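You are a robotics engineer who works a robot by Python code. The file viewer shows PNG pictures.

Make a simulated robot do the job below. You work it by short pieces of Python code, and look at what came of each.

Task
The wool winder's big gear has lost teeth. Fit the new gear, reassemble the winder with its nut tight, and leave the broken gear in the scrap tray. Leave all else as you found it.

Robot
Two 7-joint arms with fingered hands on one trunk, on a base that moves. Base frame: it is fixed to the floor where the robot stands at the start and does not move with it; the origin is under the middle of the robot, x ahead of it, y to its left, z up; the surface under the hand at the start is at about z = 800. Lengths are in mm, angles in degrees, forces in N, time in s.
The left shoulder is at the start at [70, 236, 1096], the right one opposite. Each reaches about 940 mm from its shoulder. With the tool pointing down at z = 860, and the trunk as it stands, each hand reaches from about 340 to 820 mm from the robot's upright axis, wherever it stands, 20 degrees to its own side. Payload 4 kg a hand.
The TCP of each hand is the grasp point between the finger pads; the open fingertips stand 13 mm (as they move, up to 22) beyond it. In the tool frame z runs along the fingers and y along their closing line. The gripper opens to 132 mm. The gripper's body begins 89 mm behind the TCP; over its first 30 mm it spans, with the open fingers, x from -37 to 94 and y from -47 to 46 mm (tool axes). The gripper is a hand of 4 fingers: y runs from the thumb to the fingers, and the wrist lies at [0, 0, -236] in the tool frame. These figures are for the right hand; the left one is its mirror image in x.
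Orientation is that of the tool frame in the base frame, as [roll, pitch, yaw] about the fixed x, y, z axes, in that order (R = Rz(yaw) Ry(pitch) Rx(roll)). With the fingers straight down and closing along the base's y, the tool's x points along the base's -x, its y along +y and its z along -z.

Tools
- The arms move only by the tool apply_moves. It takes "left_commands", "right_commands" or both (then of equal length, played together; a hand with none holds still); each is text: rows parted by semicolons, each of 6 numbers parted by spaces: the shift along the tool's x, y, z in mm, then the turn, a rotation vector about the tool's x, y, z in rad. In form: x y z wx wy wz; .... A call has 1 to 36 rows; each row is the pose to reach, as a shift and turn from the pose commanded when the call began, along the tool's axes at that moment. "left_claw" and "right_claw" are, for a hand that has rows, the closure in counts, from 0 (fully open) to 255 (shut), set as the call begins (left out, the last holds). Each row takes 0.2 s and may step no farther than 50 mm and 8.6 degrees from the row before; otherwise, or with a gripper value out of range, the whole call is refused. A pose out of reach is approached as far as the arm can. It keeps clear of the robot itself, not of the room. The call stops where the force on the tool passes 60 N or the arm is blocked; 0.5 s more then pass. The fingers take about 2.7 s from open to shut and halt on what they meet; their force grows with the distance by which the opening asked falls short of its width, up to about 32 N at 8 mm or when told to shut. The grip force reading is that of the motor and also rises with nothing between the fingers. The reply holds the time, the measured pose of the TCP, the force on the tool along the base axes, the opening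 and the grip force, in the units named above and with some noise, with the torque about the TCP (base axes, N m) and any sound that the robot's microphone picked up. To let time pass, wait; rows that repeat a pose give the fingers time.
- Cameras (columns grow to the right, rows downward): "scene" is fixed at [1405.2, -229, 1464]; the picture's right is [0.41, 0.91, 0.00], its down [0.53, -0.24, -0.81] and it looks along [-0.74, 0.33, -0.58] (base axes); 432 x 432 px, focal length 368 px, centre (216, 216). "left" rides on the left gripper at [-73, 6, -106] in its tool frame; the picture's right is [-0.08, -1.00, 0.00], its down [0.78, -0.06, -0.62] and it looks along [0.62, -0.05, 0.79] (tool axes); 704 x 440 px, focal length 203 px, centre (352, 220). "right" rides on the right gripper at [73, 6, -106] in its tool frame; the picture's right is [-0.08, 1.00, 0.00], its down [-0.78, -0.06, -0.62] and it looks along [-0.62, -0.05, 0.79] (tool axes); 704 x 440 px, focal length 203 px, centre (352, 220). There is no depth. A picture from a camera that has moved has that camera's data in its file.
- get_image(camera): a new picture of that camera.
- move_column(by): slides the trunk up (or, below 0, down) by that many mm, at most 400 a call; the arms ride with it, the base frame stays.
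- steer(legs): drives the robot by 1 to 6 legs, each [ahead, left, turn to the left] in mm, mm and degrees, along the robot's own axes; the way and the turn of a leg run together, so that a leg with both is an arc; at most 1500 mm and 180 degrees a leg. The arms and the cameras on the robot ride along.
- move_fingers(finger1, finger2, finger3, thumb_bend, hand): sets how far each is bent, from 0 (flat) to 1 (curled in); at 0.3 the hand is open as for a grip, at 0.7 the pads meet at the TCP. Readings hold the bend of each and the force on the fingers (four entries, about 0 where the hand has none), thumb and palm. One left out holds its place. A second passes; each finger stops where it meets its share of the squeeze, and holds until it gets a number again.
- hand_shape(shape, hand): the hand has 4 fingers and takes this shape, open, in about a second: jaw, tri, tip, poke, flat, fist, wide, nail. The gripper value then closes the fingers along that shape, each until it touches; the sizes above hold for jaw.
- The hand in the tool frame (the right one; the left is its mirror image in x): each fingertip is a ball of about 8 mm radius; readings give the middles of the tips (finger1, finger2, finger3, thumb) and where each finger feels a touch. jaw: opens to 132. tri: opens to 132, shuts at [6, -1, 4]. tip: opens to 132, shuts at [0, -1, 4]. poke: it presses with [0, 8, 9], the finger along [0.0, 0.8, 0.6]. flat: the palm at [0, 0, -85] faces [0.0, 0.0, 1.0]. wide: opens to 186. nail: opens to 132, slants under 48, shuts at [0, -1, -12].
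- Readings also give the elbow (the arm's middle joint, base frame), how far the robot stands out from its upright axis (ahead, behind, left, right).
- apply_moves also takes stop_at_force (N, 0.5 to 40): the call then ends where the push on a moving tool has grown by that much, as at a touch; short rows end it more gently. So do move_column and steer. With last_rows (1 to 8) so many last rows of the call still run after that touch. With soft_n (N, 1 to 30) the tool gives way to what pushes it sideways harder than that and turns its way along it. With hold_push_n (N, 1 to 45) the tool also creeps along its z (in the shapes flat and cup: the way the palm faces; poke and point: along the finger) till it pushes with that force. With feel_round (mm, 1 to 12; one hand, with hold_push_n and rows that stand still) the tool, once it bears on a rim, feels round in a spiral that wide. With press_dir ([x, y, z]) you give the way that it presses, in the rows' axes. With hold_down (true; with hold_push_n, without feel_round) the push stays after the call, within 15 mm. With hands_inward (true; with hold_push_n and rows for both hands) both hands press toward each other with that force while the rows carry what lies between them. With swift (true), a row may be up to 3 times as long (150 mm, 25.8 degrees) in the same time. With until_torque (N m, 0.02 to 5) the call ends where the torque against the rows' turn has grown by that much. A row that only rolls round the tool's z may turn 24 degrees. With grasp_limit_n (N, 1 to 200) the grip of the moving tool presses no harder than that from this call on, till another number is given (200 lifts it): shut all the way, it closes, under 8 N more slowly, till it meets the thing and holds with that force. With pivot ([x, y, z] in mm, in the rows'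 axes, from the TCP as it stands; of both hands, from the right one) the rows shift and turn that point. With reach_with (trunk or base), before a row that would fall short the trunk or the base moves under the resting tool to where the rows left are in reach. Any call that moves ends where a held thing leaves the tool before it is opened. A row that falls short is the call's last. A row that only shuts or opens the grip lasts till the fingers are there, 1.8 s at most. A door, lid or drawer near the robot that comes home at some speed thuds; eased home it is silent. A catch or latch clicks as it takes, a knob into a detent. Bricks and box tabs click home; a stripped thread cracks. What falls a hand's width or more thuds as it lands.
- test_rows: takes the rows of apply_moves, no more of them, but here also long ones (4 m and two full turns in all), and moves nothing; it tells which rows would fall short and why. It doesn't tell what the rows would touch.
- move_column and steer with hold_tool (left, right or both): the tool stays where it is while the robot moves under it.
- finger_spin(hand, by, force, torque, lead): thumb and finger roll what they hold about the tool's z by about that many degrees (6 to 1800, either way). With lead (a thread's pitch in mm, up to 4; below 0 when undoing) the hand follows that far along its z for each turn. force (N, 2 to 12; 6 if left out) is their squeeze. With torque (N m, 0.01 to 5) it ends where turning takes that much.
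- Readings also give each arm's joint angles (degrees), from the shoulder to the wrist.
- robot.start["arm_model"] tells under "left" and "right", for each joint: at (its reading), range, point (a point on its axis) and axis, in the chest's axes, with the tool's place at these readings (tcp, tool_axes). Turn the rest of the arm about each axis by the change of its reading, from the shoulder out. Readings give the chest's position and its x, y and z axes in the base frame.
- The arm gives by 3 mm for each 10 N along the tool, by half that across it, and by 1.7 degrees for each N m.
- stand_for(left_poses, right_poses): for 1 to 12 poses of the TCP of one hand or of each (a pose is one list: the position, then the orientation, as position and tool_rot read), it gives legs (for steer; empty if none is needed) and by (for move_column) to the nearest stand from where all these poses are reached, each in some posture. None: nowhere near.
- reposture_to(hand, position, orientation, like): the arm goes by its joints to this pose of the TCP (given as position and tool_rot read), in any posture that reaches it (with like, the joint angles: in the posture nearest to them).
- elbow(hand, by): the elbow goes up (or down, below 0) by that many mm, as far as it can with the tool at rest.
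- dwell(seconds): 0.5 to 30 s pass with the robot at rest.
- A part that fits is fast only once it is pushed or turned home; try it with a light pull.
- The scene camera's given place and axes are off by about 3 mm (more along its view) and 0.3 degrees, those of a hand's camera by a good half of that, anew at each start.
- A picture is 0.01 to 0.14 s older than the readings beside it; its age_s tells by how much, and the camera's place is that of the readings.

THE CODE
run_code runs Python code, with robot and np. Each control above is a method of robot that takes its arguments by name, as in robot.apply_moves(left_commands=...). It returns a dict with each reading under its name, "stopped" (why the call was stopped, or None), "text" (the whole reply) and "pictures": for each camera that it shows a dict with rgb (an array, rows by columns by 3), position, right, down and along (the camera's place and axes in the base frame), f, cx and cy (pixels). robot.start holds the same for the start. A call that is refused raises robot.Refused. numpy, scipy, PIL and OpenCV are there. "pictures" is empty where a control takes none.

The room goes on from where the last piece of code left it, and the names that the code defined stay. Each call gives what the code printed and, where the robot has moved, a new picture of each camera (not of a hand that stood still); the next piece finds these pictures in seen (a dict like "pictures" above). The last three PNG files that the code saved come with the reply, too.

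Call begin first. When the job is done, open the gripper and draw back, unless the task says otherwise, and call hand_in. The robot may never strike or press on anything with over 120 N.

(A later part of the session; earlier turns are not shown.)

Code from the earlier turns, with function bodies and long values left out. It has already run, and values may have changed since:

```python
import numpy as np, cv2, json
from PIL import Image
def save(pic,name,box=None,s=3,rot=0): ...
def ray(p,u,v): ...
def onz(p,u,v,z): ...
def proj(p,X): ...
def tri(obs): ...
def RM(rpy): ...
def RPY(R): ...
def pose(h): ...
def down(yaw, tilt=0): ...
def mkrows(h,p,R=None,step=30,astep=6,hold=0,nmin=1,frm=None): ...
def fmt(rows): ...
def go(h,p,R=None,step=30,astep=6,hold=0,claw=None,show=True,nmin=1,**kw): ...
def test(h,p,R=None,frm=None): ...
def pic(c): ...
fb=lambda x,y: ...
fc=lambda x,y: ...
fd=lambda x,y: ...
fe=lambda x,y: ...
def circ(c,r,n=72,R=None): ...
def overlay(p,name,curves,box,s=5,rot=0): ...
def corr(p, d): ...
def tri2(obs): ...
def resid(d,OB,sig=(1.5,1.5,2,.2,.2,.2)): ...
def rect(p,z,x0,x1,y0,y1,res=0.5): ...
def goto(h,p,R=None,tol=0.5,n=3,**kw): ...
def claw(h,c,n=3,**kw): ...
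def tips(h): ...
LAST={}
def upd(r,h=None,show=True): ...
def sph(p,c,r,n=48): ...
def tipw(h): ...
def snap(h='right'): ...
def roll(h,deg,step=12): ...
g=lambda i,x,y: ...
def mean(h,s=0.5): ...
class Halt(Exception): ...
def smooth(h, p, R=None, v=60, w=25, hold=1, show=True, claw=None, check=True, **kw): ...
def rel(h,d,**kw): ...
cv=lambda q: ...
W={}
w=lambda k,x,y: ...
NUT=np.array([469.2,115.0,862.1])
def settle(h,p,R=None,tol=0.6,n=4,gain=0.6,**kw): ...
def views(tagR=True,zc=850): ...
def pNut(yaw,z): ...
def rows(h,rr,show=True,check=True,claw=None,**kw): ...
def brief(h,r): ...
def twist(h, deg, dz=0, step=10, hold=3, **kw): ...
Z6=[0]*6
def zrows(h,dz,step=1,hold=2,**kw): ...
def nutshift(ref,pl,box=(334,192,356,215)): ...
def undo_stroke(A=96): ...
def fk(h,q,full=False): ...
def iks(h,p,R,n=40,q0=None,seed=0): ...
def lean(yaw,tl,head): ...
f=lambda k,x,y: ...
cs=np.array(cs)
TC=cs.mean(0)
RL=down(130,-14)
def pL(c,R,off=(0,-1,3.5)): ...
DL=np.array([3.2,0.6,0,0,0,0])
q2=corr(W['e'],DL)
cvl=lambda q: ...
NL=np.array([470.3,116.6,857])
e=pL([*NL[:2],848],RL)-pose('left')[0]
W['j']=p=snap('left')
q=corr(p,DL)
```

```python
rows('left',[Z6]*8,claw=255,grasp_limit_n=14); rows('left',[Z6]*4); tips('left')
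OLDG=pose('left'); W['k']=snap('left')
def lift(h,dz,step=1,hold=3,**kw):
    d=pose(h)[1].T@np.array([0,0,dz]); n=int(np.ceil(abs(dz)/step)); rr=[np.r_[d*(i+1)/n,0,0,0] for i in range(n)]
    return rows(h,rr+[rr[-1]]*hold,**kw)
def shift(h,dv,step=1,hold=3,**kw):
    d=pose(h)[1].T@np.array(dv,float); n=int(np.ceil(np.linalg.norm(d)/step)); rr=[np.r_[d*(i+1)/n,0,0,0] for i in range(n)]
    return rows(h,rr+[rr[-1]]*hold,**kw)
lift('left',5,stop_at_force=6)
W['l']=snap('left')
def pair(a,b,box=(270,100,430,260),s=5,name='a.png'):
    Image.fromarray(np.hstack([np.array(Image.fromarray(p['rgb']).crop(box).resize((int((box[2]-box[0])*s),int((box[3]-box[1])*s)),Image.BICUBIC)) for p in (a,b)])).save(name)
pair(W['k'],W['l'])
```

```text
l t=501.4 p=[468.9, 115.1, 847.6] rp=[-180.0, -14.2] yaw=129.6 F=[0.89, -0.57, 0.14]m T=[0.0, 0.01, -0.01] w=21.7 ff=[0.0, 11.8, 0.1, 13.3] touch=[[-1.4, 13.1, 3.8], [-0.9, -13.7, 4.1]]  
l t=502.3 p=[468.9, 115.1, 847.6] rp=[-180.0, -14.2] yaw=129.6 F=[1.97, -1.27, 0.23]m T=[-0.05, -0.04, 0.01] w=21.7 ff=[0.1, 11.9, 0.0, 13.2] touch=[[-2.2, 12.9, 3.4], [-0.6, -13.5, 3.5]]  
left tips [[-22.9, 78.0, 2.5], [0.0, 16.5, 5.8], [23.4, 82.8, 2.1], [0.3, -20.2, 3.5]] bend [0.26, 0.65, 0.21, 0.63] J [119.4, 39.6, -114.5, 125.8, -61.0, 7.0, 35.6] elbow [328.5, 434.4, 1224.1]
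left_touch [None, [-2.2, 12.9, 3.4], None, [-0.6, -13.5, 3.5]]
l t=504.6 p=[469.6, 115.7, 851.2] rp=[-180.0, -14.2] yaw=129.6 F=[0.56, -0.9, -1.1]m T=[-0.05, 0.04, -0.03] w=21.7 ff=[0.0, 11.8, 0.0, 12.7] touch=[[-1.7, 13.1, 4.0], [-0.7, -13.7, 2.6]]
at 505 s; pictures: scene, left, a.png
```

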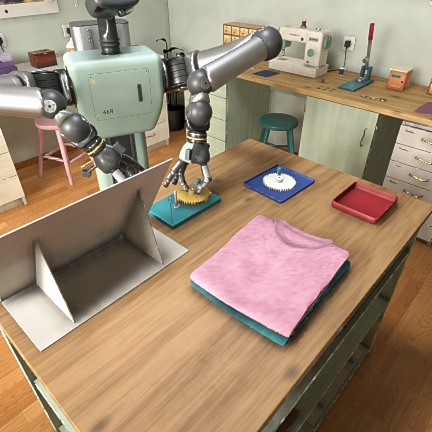

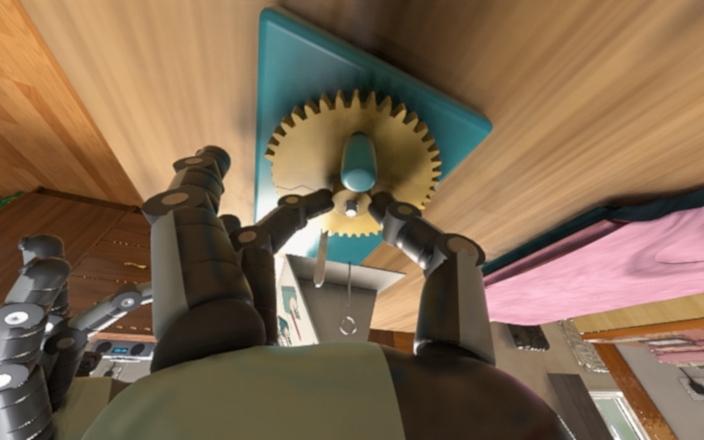

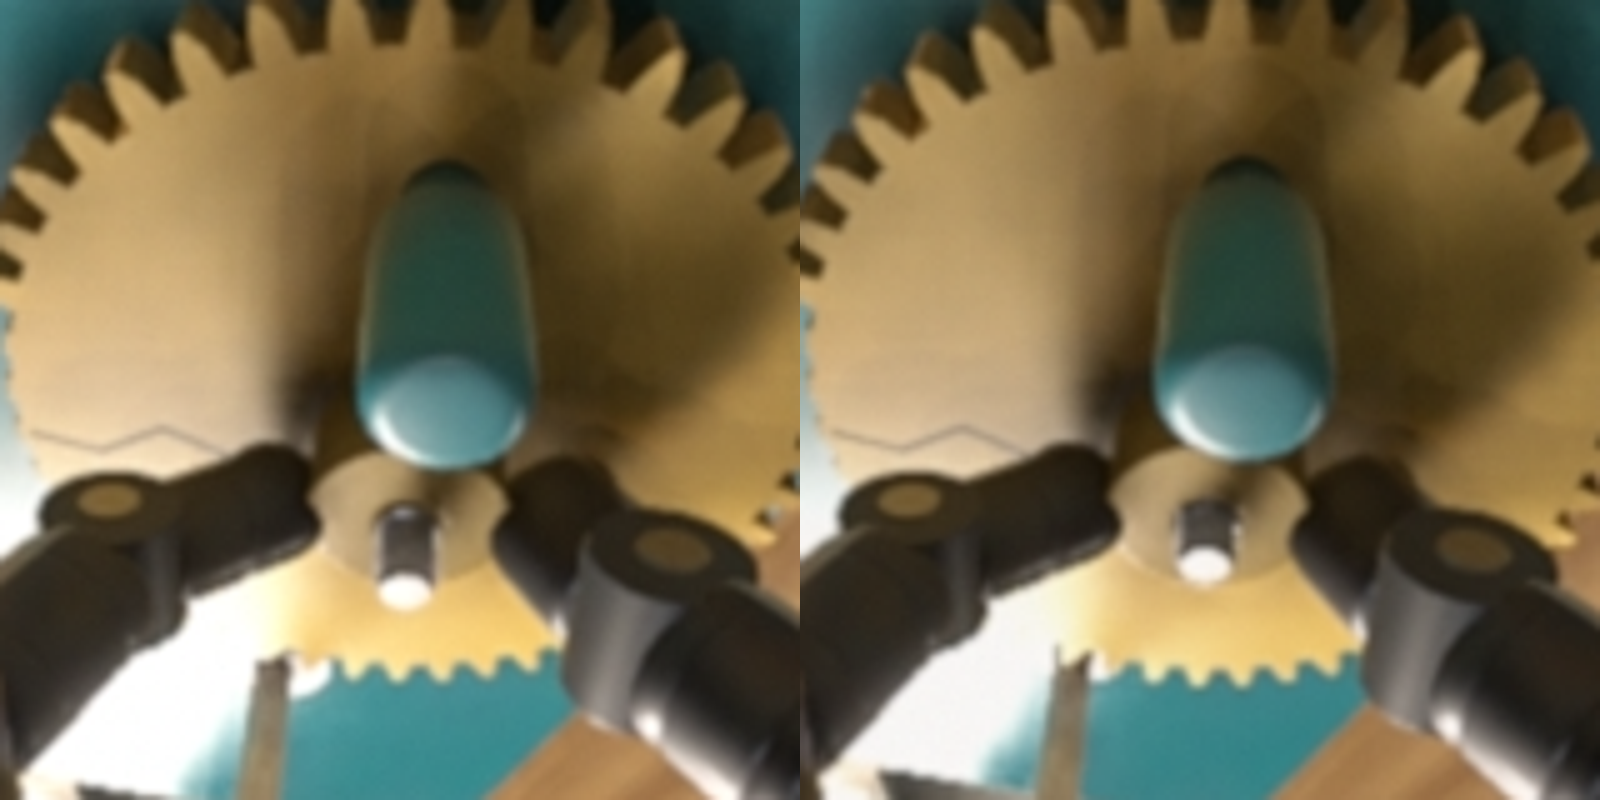

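```python
r=upd(robot.move_fingers(finger1=0.0,finger3=0.0,hand='left'),'left'); tips('left')
mean('left',2.0); tips('left')
W['m']=snap('left'); pair(W['l'],W['m'])
```

```text
t=506.1 left p=[469.6, 115.7, 851.2] rot=[-180.0, -14.2, -50.4] F=[0.0, -0.1, -1.2] T=[-0.04, 0.03, 0.01] w=108.1 g=12.7 ff=[0.1, 11.9, 0.1, 0.1, 12.7, 0.0]
left tips [[-22.5, 100.0, -10.8], [0.0, 16.5, 5.8], [22.7, 97.6, -7.8], [0.3, -20.2, 3.5]] bend [0.04, 0.65, 0.06, 0.63] J [119.8, 39.6, -114.2, 125.7, -61.3, 7.5, 35.7] elbow [326.2, 434.0, 1226.0]
left_touch [None, [-2.1, 12.4, 4.1], None, [-1.2, -14.1, 2.1]]
left pos [469.6, 115.7, 851.2] rot [-180.0, -14.2, -50.4] meanF [0.31, -0.71, -1.12] T [-0.02, 0.0, 0.01] w 110.0 ff [0.1, 11.9, 0.1, 0.1, 12.7, 0.0] touch [None, [-1.8, 12.9, 3.9], None, [-1.5, -14.5, 2.6]]
left tips [[-23.2, 101.9, -11.5], [0.0, 16.5, 5.8], [23.1, 99.9, -10.5], [0.3, -20.2, 3.5]] bend [0.01, 0.65, 0.04, 0.63] J [119.8, 39.6, -114.2, 125.7, -61.3, 7.5, 35.7] elbow [326.2, 434.0, 1226.0]
left_touch [None, [-1.8, 12.9, 3.9], None, [-1.5, -14.5, 2.6]]
at 509 s; pictures: scene, left, a.png
```

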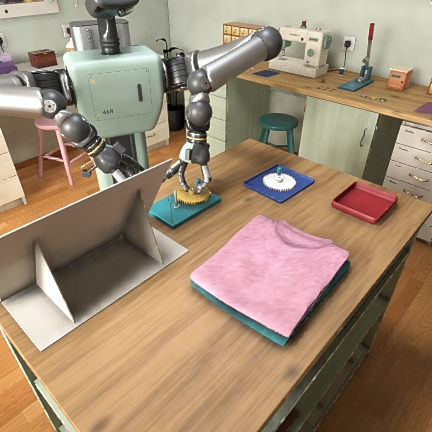

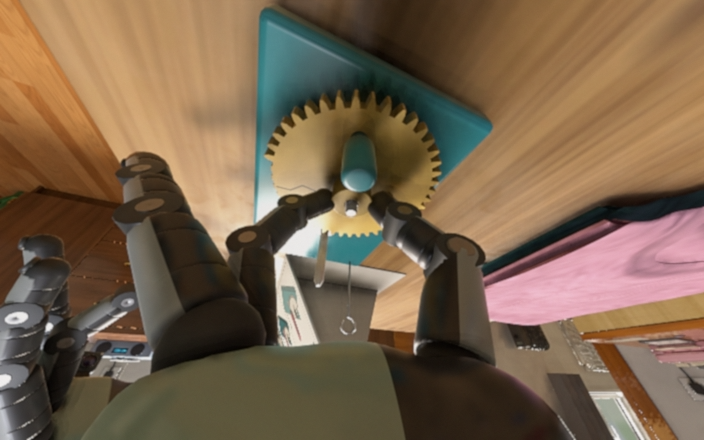

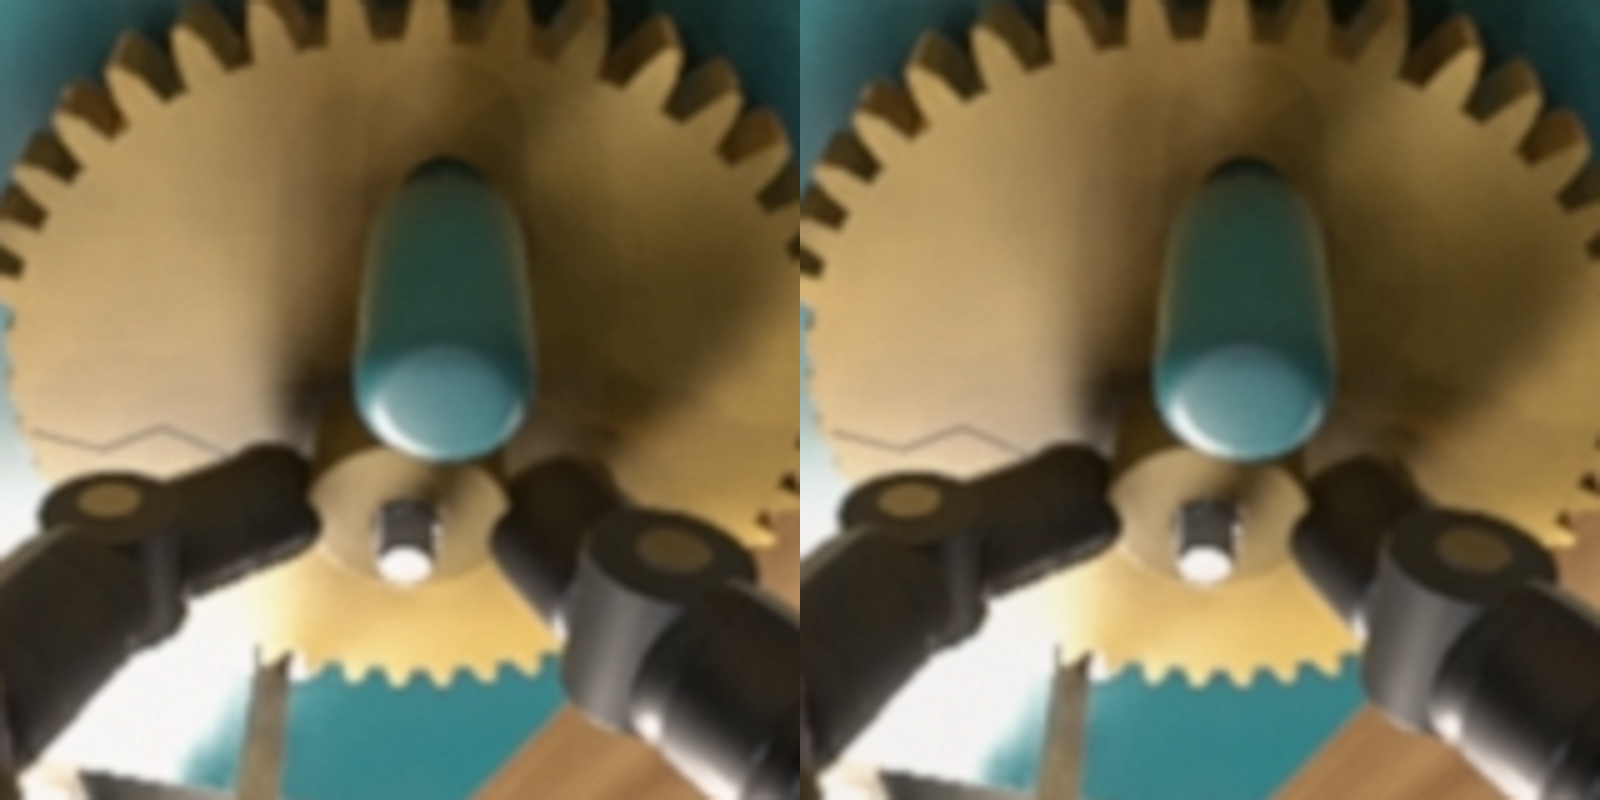

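```python
LIFT=[]
for dz in (8,8,8,8,10):
    lift('left',dz,stop_at_force=5); LIFT.append(snap('left'))
pair(LIFT[2],LIFT[-1],(250,0,450,280),4)
save(pic('scene'),'b.png',(130,140,250,240),8)
```

```text
l t=511.0 p=[469.5, 114.9, 858.6] rp=[179.9, -13.6] yaw=129.8 F=[0.92, -1.05, -1.18]m T=[-0.03, 0.03, -0.01] w=109.9 ff=[0.0, 11.6, 0.0, 12.9] touch=[[-2.3, 12.7, 3.7], [-1.8, -13.8, 2.4]]  
l t=513.9 p=[469.0, 116.5, 866.7] rp=[179.8, -13.8] yaw=129.8 F=[1.28, -0.85, -1.52]m T=[-0.02, -0.05, 0.01] w=109.8 ff=[0.0, 11.8, 0.1, 12.6] touch=[[-1.7, 12.4, 3.9], [-0.7, -12.2, 2.9]]  
l t=516.8 p=[469.7, 116.2, 874.9] rp=[179.8, -13.7] yaw=129.8 F=[0.05, 0.05, -0.75]m T=[-0.01, -0.01, -0.03] w=109.7 ff=[0.0, 11.5, 0.1, 12.2] touch=[[-1.7, 12.0, 4.4], [-1.4, -12.5, 3.7]]  
l t=519.8 p=[469.2, 116.1, 883.8] rp=[179.8, -13.7] yaw=129.8 F=[-0.15, -0.04, -0.86]m T=[0.0, 0.03, 0.0] w=109.5 ff=[0.1, 11.3, 0.0, 11.9] touch=[[-1.5, 12.8, 3.9], [-2.5, -12.8, 3.1]]  
l t=523.0 p=[469.0, 115.8, 893.5] rp=[179.8, -13.7] yaw=129.8 F=[-0.14, 0.17, -0.78]m T=[-0.01, 0.01, 0.02] w=109.5 ff=[0.1, 11.3, 0.0, 11.8] touch=[[-1.8, 11.7, 3.8], [-1.7, -12.8, 2.8]]
at 524 s; pictures: scene, left, a.png, b.png
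```

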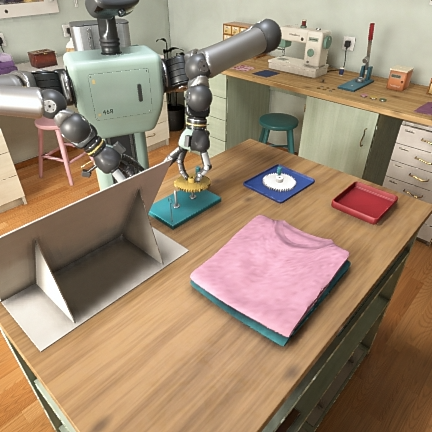

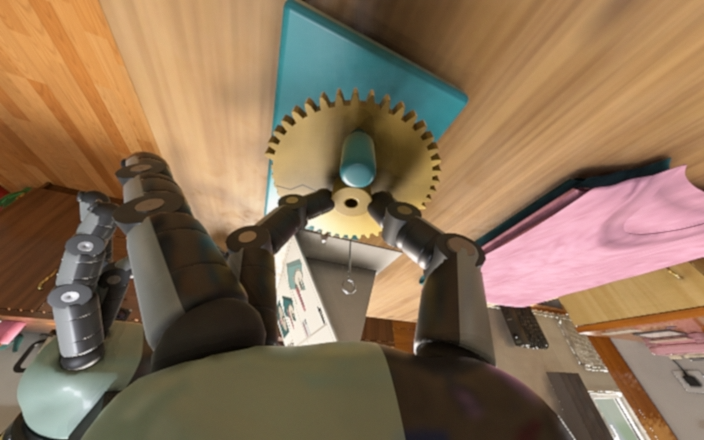

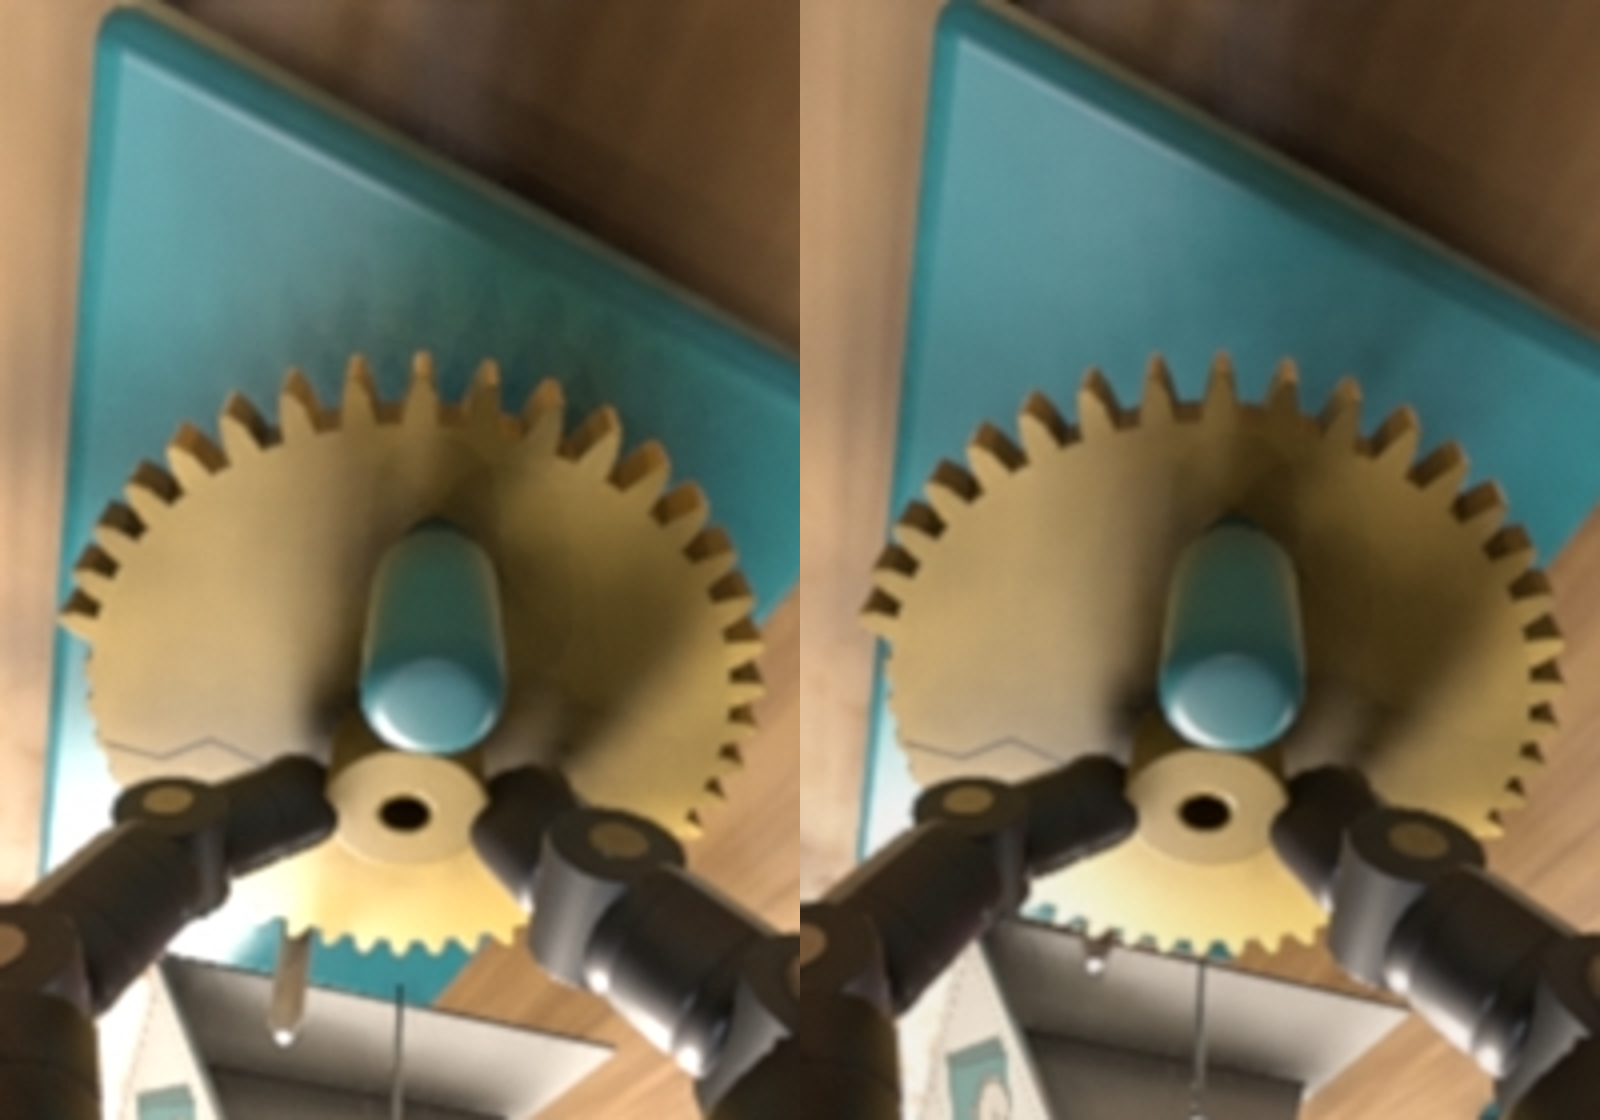

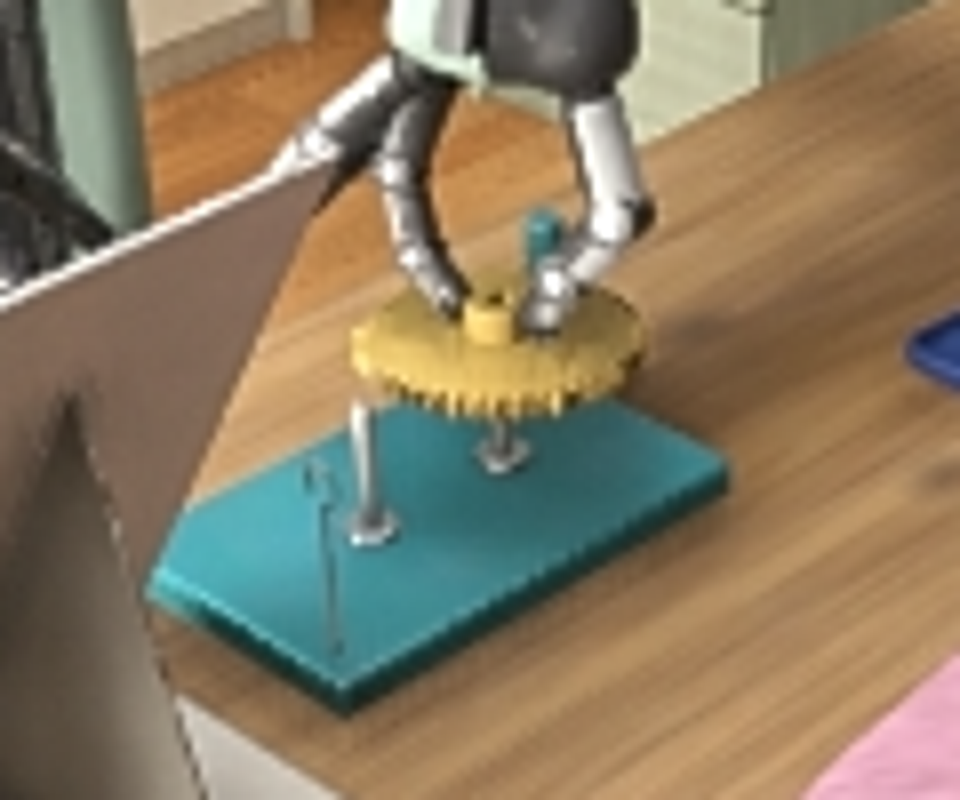

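```python
def drift(a,b,box=(320,120,390,215)):
    A=cv2.cvtColor(a['rgb'],cv2.COLOR_RGB2GRAY).astype('f4'); B=cv2.cvtColor(b['rgb'],cv2.COLOR_RGB2GRAY).astype('f4')
    out=[]
    for (x0,y0,x1,y1) in [(338,150,380,190),(338,192,366,214)]:
        T=cv2.resize(A[y0:y1,x0:x1],None,fx=4,fy=4,interpolation=cv2.INTER_CUBIC); I=cv2.resize(B[y0-12:y1+12,x0-12:x1+12],None,fx=4,fy=4,interpolation=cv2.INTER_CUBIC)
        m=cv2.matchTemplate(I,T,cv2.TM_CCOEFF_NORMED); _,sc,_,l=cv2.minMaxLoc(m); out.append((l[0]/4-12,l[1]/4-12,round(sc,2)))
    return out
for p in [W['l'],W['m']]+LIFT: print(drift(W['k'],p))
mean('left',3); G0=snap('left'); print(drift(W['k'],G0))
smooth('left',[500,200,890],down(140,-14),v=40,w=10); brief('left',LAST)
G1=snap('left'); print(drift(W['k'],G1))
pair(G0,G1)
```

```text
[(-0.5, -2.0, 1.0), (0.5, -2.5, 0.82)]
[(-0.5, -2.0, 1.0), (0.5, -2.5, 0.82)]
[(-0.75, -3.5, 0.99), (-4.5, 11.75, 0.29)]
[(-0.75, -8.0, 0.97), (-0.75, -0.75, 0.52)]
[(-1.25, -5.5, 0.98), (-0.75, -1.0, 0.54)]
[(-1.5, -6.5, 0.98), (-0.75, -1.25, 0.52)]
[(-1.5, -6.5, 0.98), (-0.75, -1.25, 0.51)]
left pos [469.0, 115.8, 893.4] rot [179.8, -13.7, -50.2] meanF [0.12, -0.09, -0.93] T [0.0, -0.02, 0.01] w 109.5 ff [0.1, 11.4, 0.0, 0.0, 11.8, 0.0] touch [None, [-1.4, 11.8, 4.1], None, [-1.8, -13.1, 2.8]]
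[(-1.5, -6.5, 0.98), (-0.75, -1.25, 0.51)]
t=531.2 left p=[499.7, 199.9, 890.6] rot=[179.6, -14.2, -40.0] F=[0.0, 0.1, -1.5] T=[-0.01, -0.03, 0.02] w=109.5 g=11.1 ff=[0.1, 11.4, 0.0, 0.0, 11.6, 0.0]
  > left joints allow a turn about the tool's z of: [210.0, -140.0]
l t=531.2 p=[499.7, 199.9, 890.6] rp=[179.6, -14.2] yaw=140.0 F=[0.0, 0.1, -1.5] T=[-0.01, -0.03, 0.02] w=109.5 ff=[0.1, 11.4, 0.0, 11.6] touch=[[-1.7, 12.1, 4.4], [-2.0, -12.9, 3.7]]  
[(-1.75, -6.5, 0.8), (-0.5, -1.25, 0.39)]
at 532 s; pictures: scene, left, a.png
```

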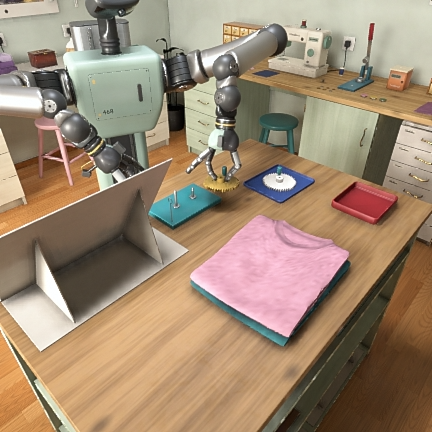

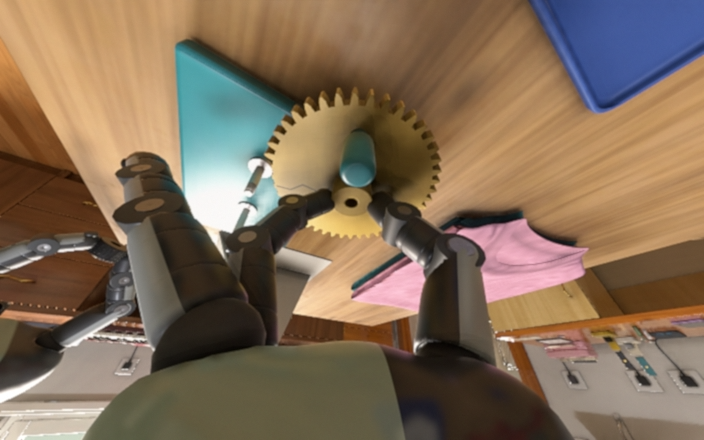

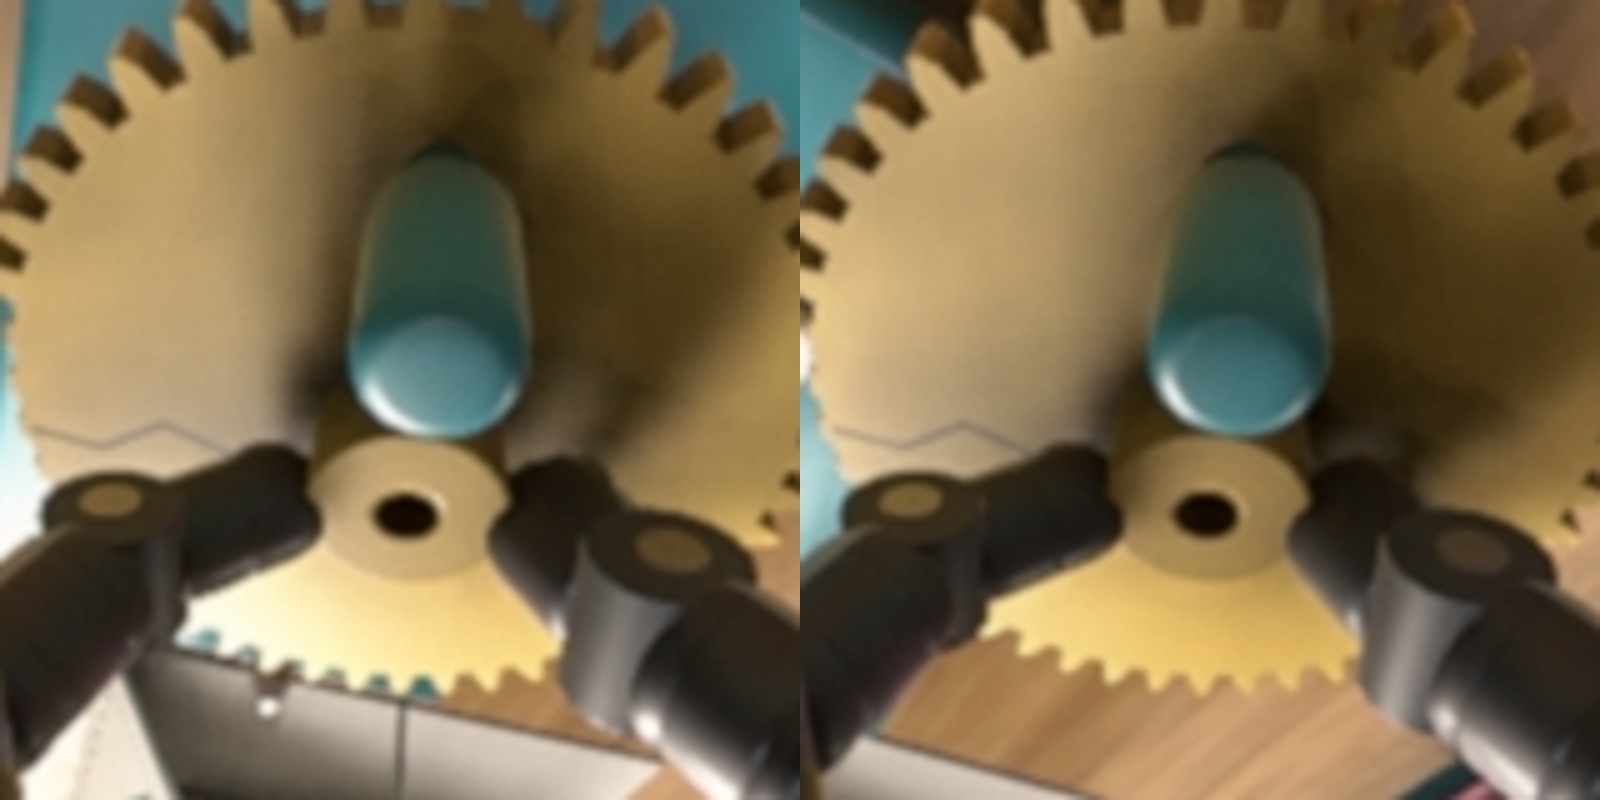

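```python
test('left',[590,370,885],down(170,-14))
smooth('left',[590,370,885],down(170,-14),v=50,w=12); brief('left',LAST); tips('left')
G2=snap('left'); print(drift(G1,G2))
RT=down(205,-14)
pT=pL([TC[0],TC[1],880],RT)
test('left',pT,RT); test('left',pT-[0,0,60],RT)
```

```text
every row is in reach
left fingertips at the last pose, as now bent (base frame): [[547.0, 274.0, 891.0], [588.0, 354.0, 880.0], [592.0, 269.0, 900.0], [594.0, 390.0, 882.0]]
t=538.2 left p=[590.6, 370.5, 885.3] rot=[-179.9, -14.0, -9.7] F=[0.0, 0.1, -1.1] T=[0.0, 0.01, -0.03] w=109.4 g=11.0 ff=[0.0, 11.1, 0.1, 0.1, 11.0, 0.0]
  > left joints allow a turn about the tool's z of: [200.0, -140.0]
l t=538.2 p=[590.6, 370.5, 885.3] rp=[-179.9, -14.0] yaw=170.3 F=[0.0, 0.1, -1.1] T=[0.0, 0.01, -0.03] w=109.4 ff=[0.0, 11.1, 0.1, 11.0] touch=[[-1.7, 11.7, 3.8], [-3.0, -13.5, 2.3]]  
left tips [[-23.2, 101.9, -11.5], [0.0, 16.5, 5.8], [23.1, 99.9, -10.5], [0.3, -20.2, 3.5]] bend [0.01, 0.65, 0.04, 0.63] J [124.2, 56.4, -121.5, 97.7, -72.7, 10.7, 30.2] elbow [257.5, 509.7, 1199.3]
left_touch [None, [-1.7, 11.7, 3.8], None, [-3.0, -13.5, 2.3]]
[(6.0, 12.0, 0.47), (0.25, -0.75, 0.85)]
left hand would fall short: row 6 (row 6: joint 3 at its end (1 is at the shoulder); short by 14.0 mm and 2.0 degrees; another posture of the arm reaches the last pose; with reach_with the robot looks for a place from which the rows are in reach)
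left fingertips at the last pose, as now bent (base frame): [[725.0, 503.0, 890.0], [713.0, 591.0, 879.0], [765.0, 524.0, 899.0], [697.0, 624.0, 881.0]]
every row is in reach
left fingertips at the last pose, as now bent (base frame): [[725.0, 503.0, 830.0], [714.0, 591.0, 819.0], [765.0, 524.0, 839.0], [697.0, 625.0, 821.0]]
at 539 s; pictures: scene, left
```

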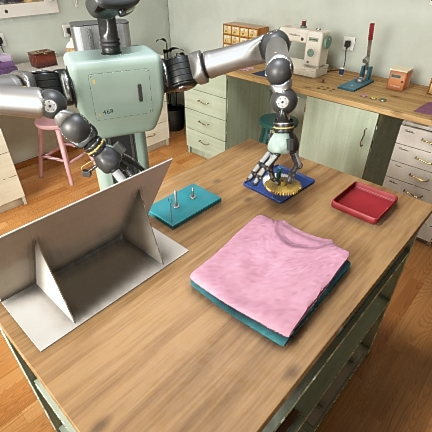

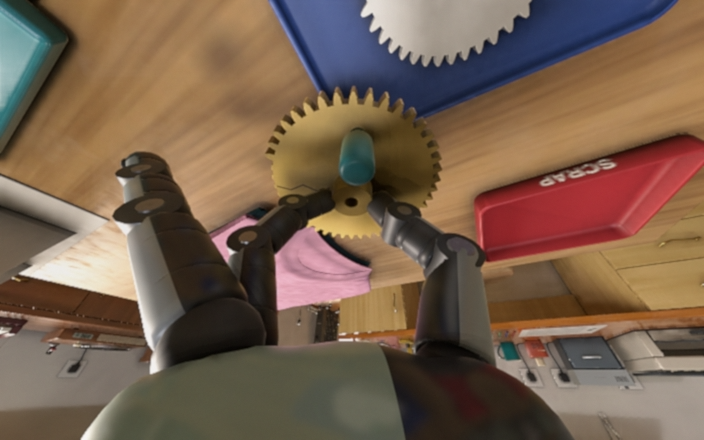

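```python
pT=pL([TC[0]-2,TC[1]-2,862],RT)
test('left',pT,RT)
smooth('left',[660,510,872],down(195,-14),v=45,w=12); brief('left',LAST); tips('left')
test('left',pT,RT)
G3=snap('left'); pair(G2,G3)
```

```text
left hand would fall short: row 6 (row 6: joint 3 at its end (1 is at the shoulder); short by 7.0 mm and 1.0 degrees; another posture of the arm reaches the last pose; with reach_with the robot looks for a place from which the rows are in reach)
left fingertips at the last pose, as now bent (base frame): [[723.0, 501.0, 872.0], [711.0, 589.0, 861.0], [763.0, 522.0, 881.0], [695.0, 622.0, 863.0]]
t=545.5 left p=[659.6, 510.2, 872.4] rot=[-180.0, -13.8, 14.6] F=[-0.1, 0.2, -1.7] T=[-0.04, 0.03, -0.03] w=109.4 g=11.0 ff=[0.0, 11.0, 0.0, 0.1, 10.9, 0.1]
  > left joints allow a turn about the tool's z of: [210.0, -150.0]
l t=545.5 p=[659.6, 510.2, 872.4] rp=[-180.0, -13.8] yaw=194.6 F=[-0.1, 0.2, -1.7] T=[-0.04, 0.03, -0.03] w=109.4 ff=[0.0, 11.0, 0.0, 10.9] touch=[[-2.1, 12.0, 4.8], [-2.9, -12.4, 3.1]]  
left tips [[-23.2, 101.9, -11.5], [0.0, 16.5, 5.8], [23.1, 99.9, -10.5], [0.3, -20.2, 3.5]] bend [0.01, 0.65, 0.04, 0.63] J [117.5, 49.3, -126.9, 64.8, -70.7, 15.8, 29.9] elbow [297.5, 483.5, 1191.3]
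left_touch [None, [-2.1, 12.0, 4.8], None, [-2.9, -12.4, 3.1]]
left hand would fall short: row 3 (row 3: joint 3 at its end (1 is at the shoulder); short by 5.0 mm and 1.0 degrees; another posture of the arm reaches the last pose; with reach_with the robot looks for a place from which the rows are in reach)
left fingertips at the last pose, as now bent (base frame): [[724.0, 501.0, 872.0], [711.0, 589.0, 861.0], [764.0, 522.0, 881.0], [695.0, 622.0, 863.0]]
at 546 s; pictures: scene, left, a.png
```

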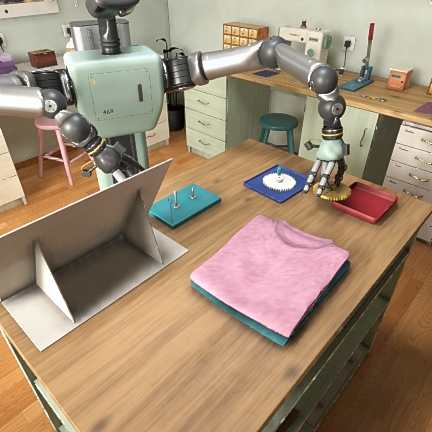

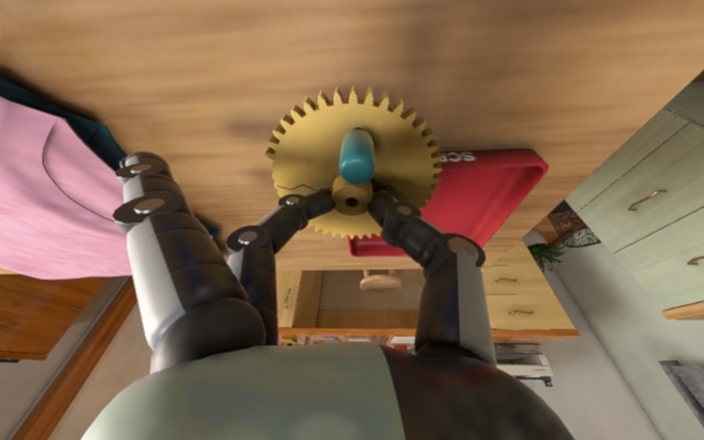

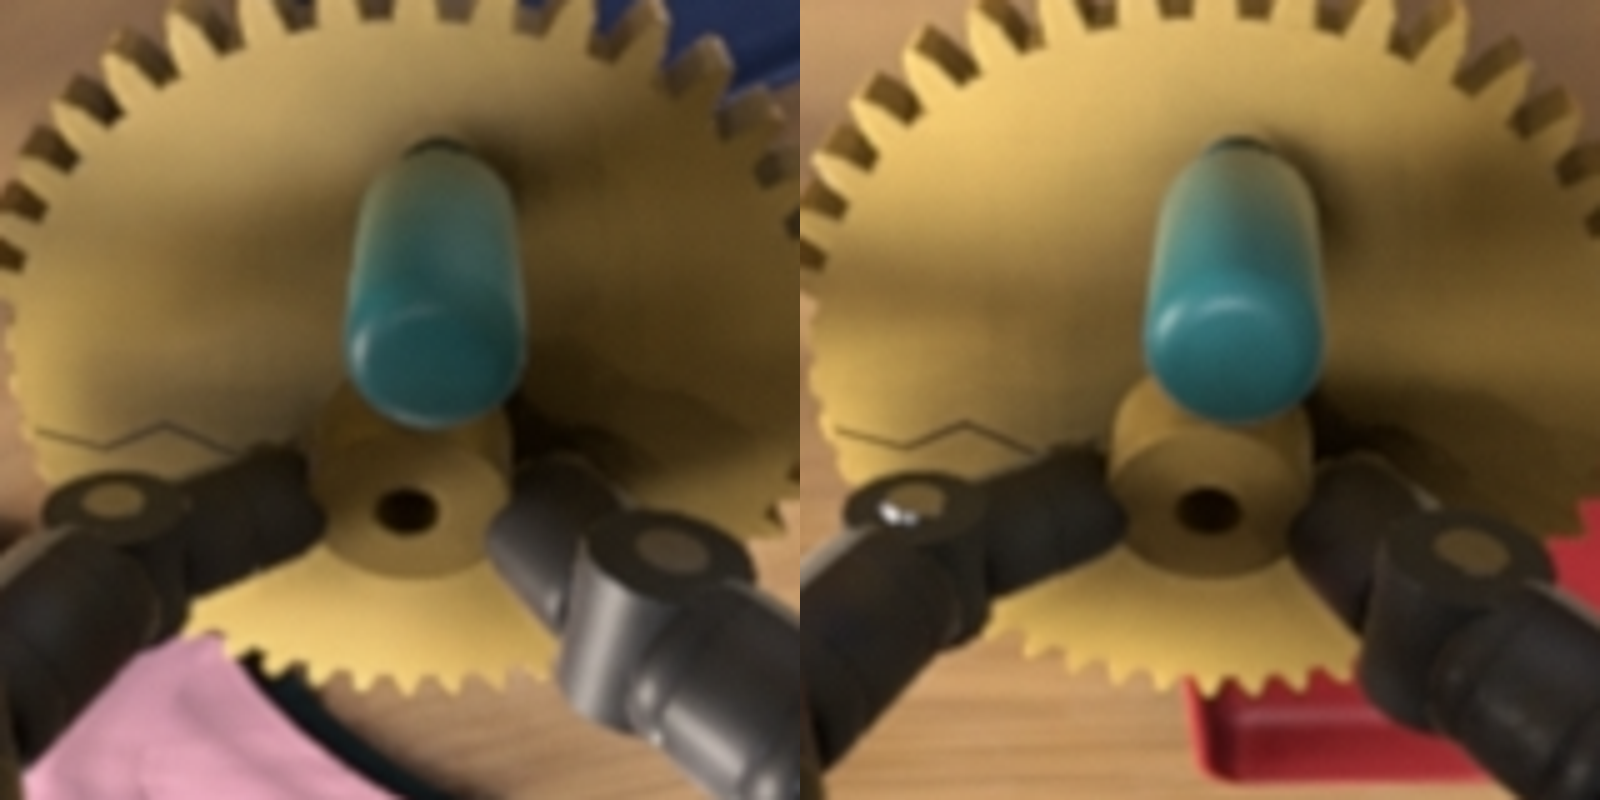

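```python
RT=down(205,-16.5)
pT=pL([TC[0]-2,TC[1]-1,864],RT)
test('left',pT,RT)
smooth('left',pT,RT,v=25,w=8,stop_at_force=4); brief('left',LAST); tips('left')
G4=p=snap('left'); q=corr(p,DL)
p0,R0=pose('left'); gc=p0+R0@[0,-1,3.5]
overlay(q,'a.png',[np.vstack([cs,cs[:1]]),circ([gc[0],gc[1],823],58),circ([gc[0],gc[1],gc[2]-9],58)],(180,20,520,300),4)
save(pic('scene'),'b.png',(310,150,420,240),8)
```

```text
every row is in reach
left fingertips at the last pose, as now bent (base frame): [[724.0, 502.0, 872.0], [711.0, 590.0, 863.0], [763.0, 523.0, 884.0], [695.0, 623.0, 865.0]]
t=553.7 left p=[700.8, 604.5, 867.8] rot=[179.9, -16.8, 25.5] F=[-0.1, 0.7, -0.8] T=[0.01, -0.02, 0.01] w=109.4 g=10.9 ff=[0.1, 10.8, 0.0, 0.0, 10.7, 0.1]
  > left joints allow a turn about the tool's z of: [200.0, -150.0]
l t=553.7 p=[700.8, 604.5, 867.8] rp=[179.9, -16.8] yaw=205.5 F=[-0.1, 0.7, -0.8] T=[0.01, -0.02, 0.01] w=109.4 ff=[0.1, 10.8, 0.0, 10.7] touch=[[-1.4, 12.1, 4.0], [-2.5, -12.5, 2.9]]  
left tips [[-23.2, 101.9, -11.5], [0.0, 16.5, 5.8], [23.1, 99.9, -10.5], [-0.3, -18.8, 3.2]] bend [0.01, 0.65, 0.04, 0.63] J [105.7, 36.4, -134.9, 26.2, -66.2, 32.2, 22.9] elbow [358.7, 425.2, 1151.0]
left_touch [None, [-1.4, 12.1, 4.0], None, [-2.5, -12.5, 2.9]]
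at 554 s; pictures: scene, left, a.png, b.png
```

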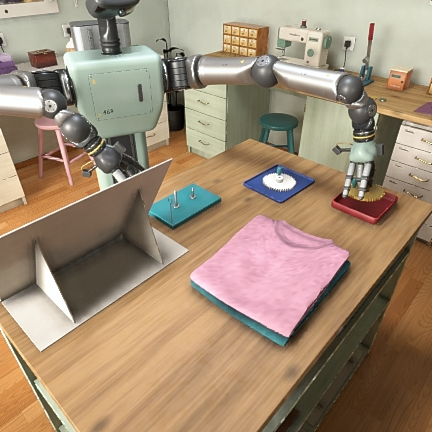

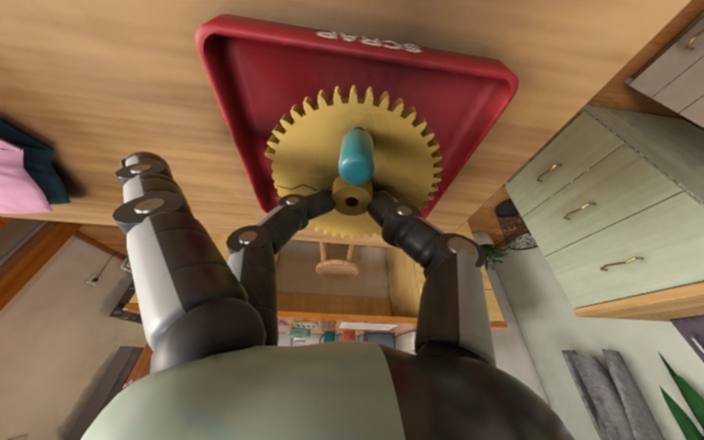

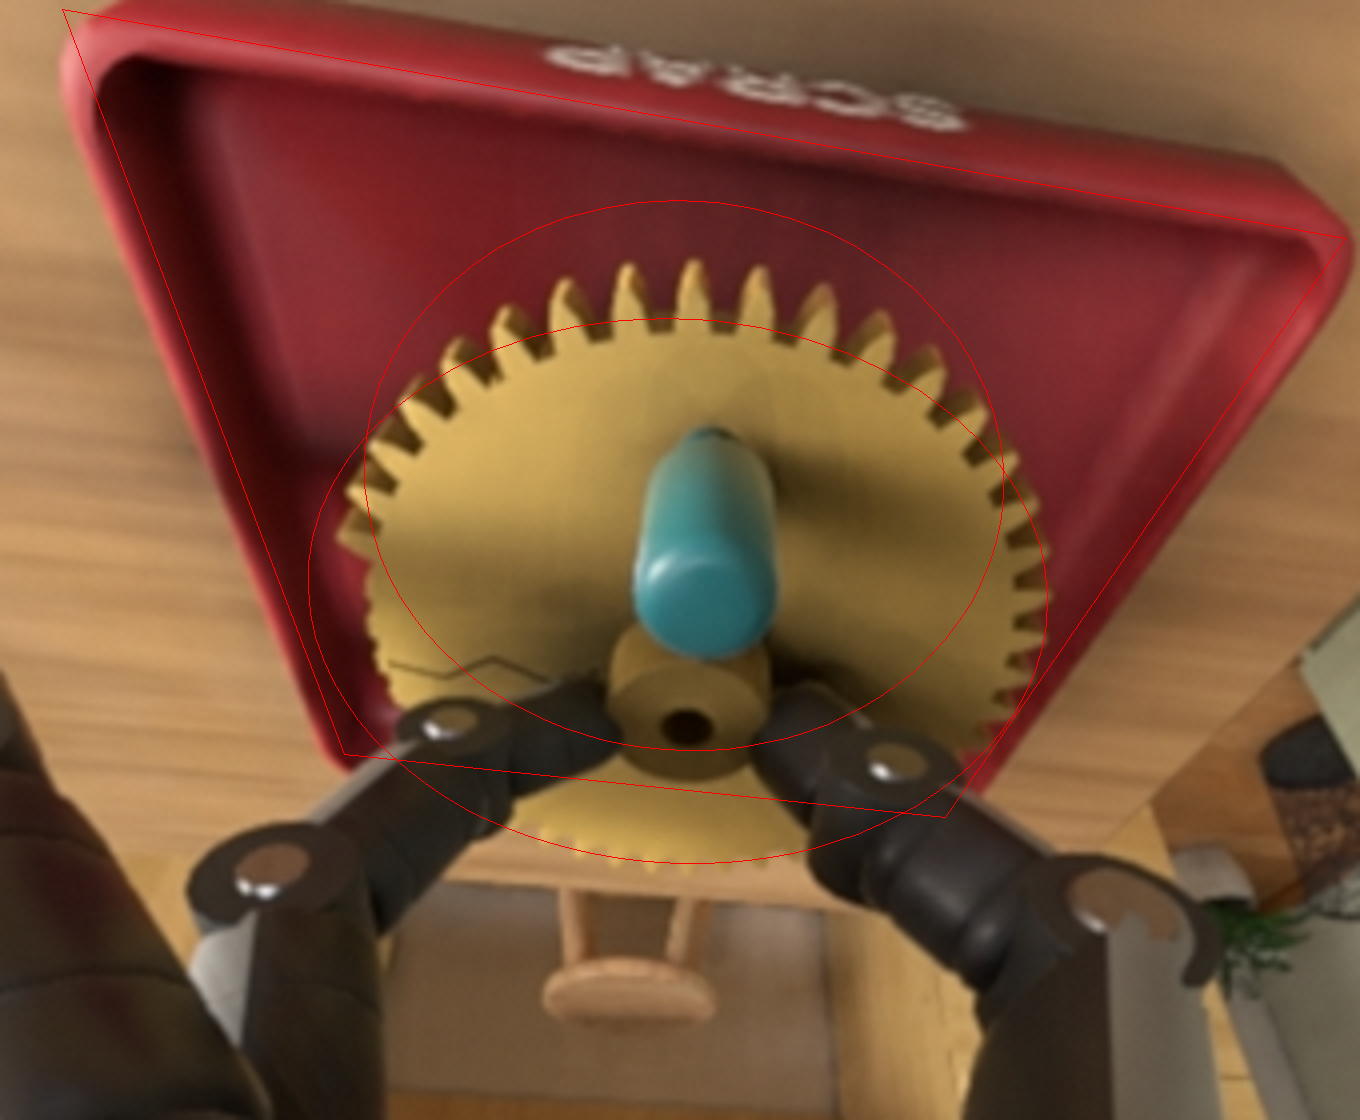

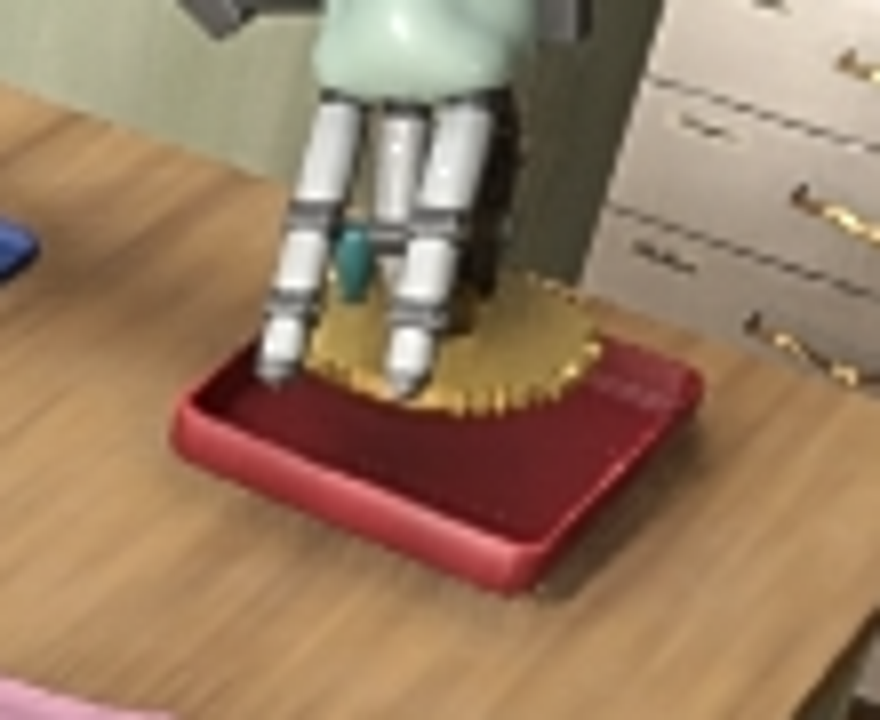

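```python
RT=down(205,-15)
smooth('left',pL([TC[0],TC[1],842],RT),RT,v=15,w=5,stop_at_force=3,check=False); brief('left',LAST)
r=go('left',pose('left')[0]+[0,0,-26],step=1,stop_at_force=3.5); mean('left'); tips('left'); print(tipw('left'))
G5=p=snap('left'); q=corr(p,DL)
p0,R0=pose('left'); gc=p0+R0@[0,-1,3.5]
overlay(q,'a.png',[np.vstack([cs,cs[:1]]),circ([gc[0],gc[1],gc[2]-9],58)],(140,0,560,300),3)
save(pic('scene'),'b.png',(310,150,420,240),8)
```

```text
t=557.3 left p=[707.1, 606.3, 846.0] rot=[-179.8, -15.2, 24.6] F=[0.3, 0.2, -1.1] T=[0.02, -0.02, 0.01] w=109.3 g=11.1 ff=[0.0, 10.9, 0.1, 0.1, 10.6, 0.0]
  > left joints allow a turn about the tool's z of: [0.0, 0.0]
l t=557.3 p=[707.1, 606.3, 846.0] rp=[-179.8, -15.2] yaw=204.6 F=[0.3, 0.2, -1.1] T=[0.02, -0.02, 0.01] w=109.3 ff=[0.0, 10.9, 0.1, 10.6] touch=[[-1.5, 11.8, 3.6], [-2.6, -12.5, 2.5]]  
t=562.1 left p=[706.4, 606.9, 826.8] rot=[-179.9, -15.2, 24.9] F=[-0.6, 0.4, 1.3] T=[-0.01, -0.04, 0.0] w=109.3 g=10.8 ff=[0.1, 11.4, 0.1, 0.0, 11.0, 0.1]
STOPPED: stopped in row 22 (left hand): the force on the tool changed by as much as was asked; the commanded pose now lies on the row's line, as far along as the tool got
  > left joints allow a turn about the tool's z of: [200.0, -140.0]
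  > stopped in row 22 (left hand): the force on the tool changed by as much as was asked; the commanded pose now lies on the row's line, as far along as the tool got
left pos [706.4, 606.9, 826.8] rot [-179.9, -15.2, 24.9] meanF [-0.28, -0.89, 0.93] T [-0.03, 0.0, -0.01] w 109.3 ff [0.0, 11.3, 0.0, 0.1, 10.9, 0.0] touch [None, [-1.9, 12.0, 4.5], None, [-1.7, -13.0, 2.2]]
left tips [[-23.2, 101.9, -11.5], [0.0, 16.5, 5.8], [23.1, 99.9, -10.5], [-0.3, -18.8, 3.2]] bend [0.01, 0.65, 0.04, 0.63] J [98.7, 31.9, -144.3, 18.3, -58.8, 44.0, 27.5] elbow [374.5, 404.6, 1115.0]
left_touch [None, [-1.9, 12.0, 4.5], None, [-1.7, -13.0, 2.2]]
[array([726.31, 503.78, 831.64]), array([714.73, 592.59, 821.18]), array([766.23, 524.52, 842.82]), array([698.97, 624.19, 823.66])]
at 563 s; pictures: scene, left, a.png, b.png
```

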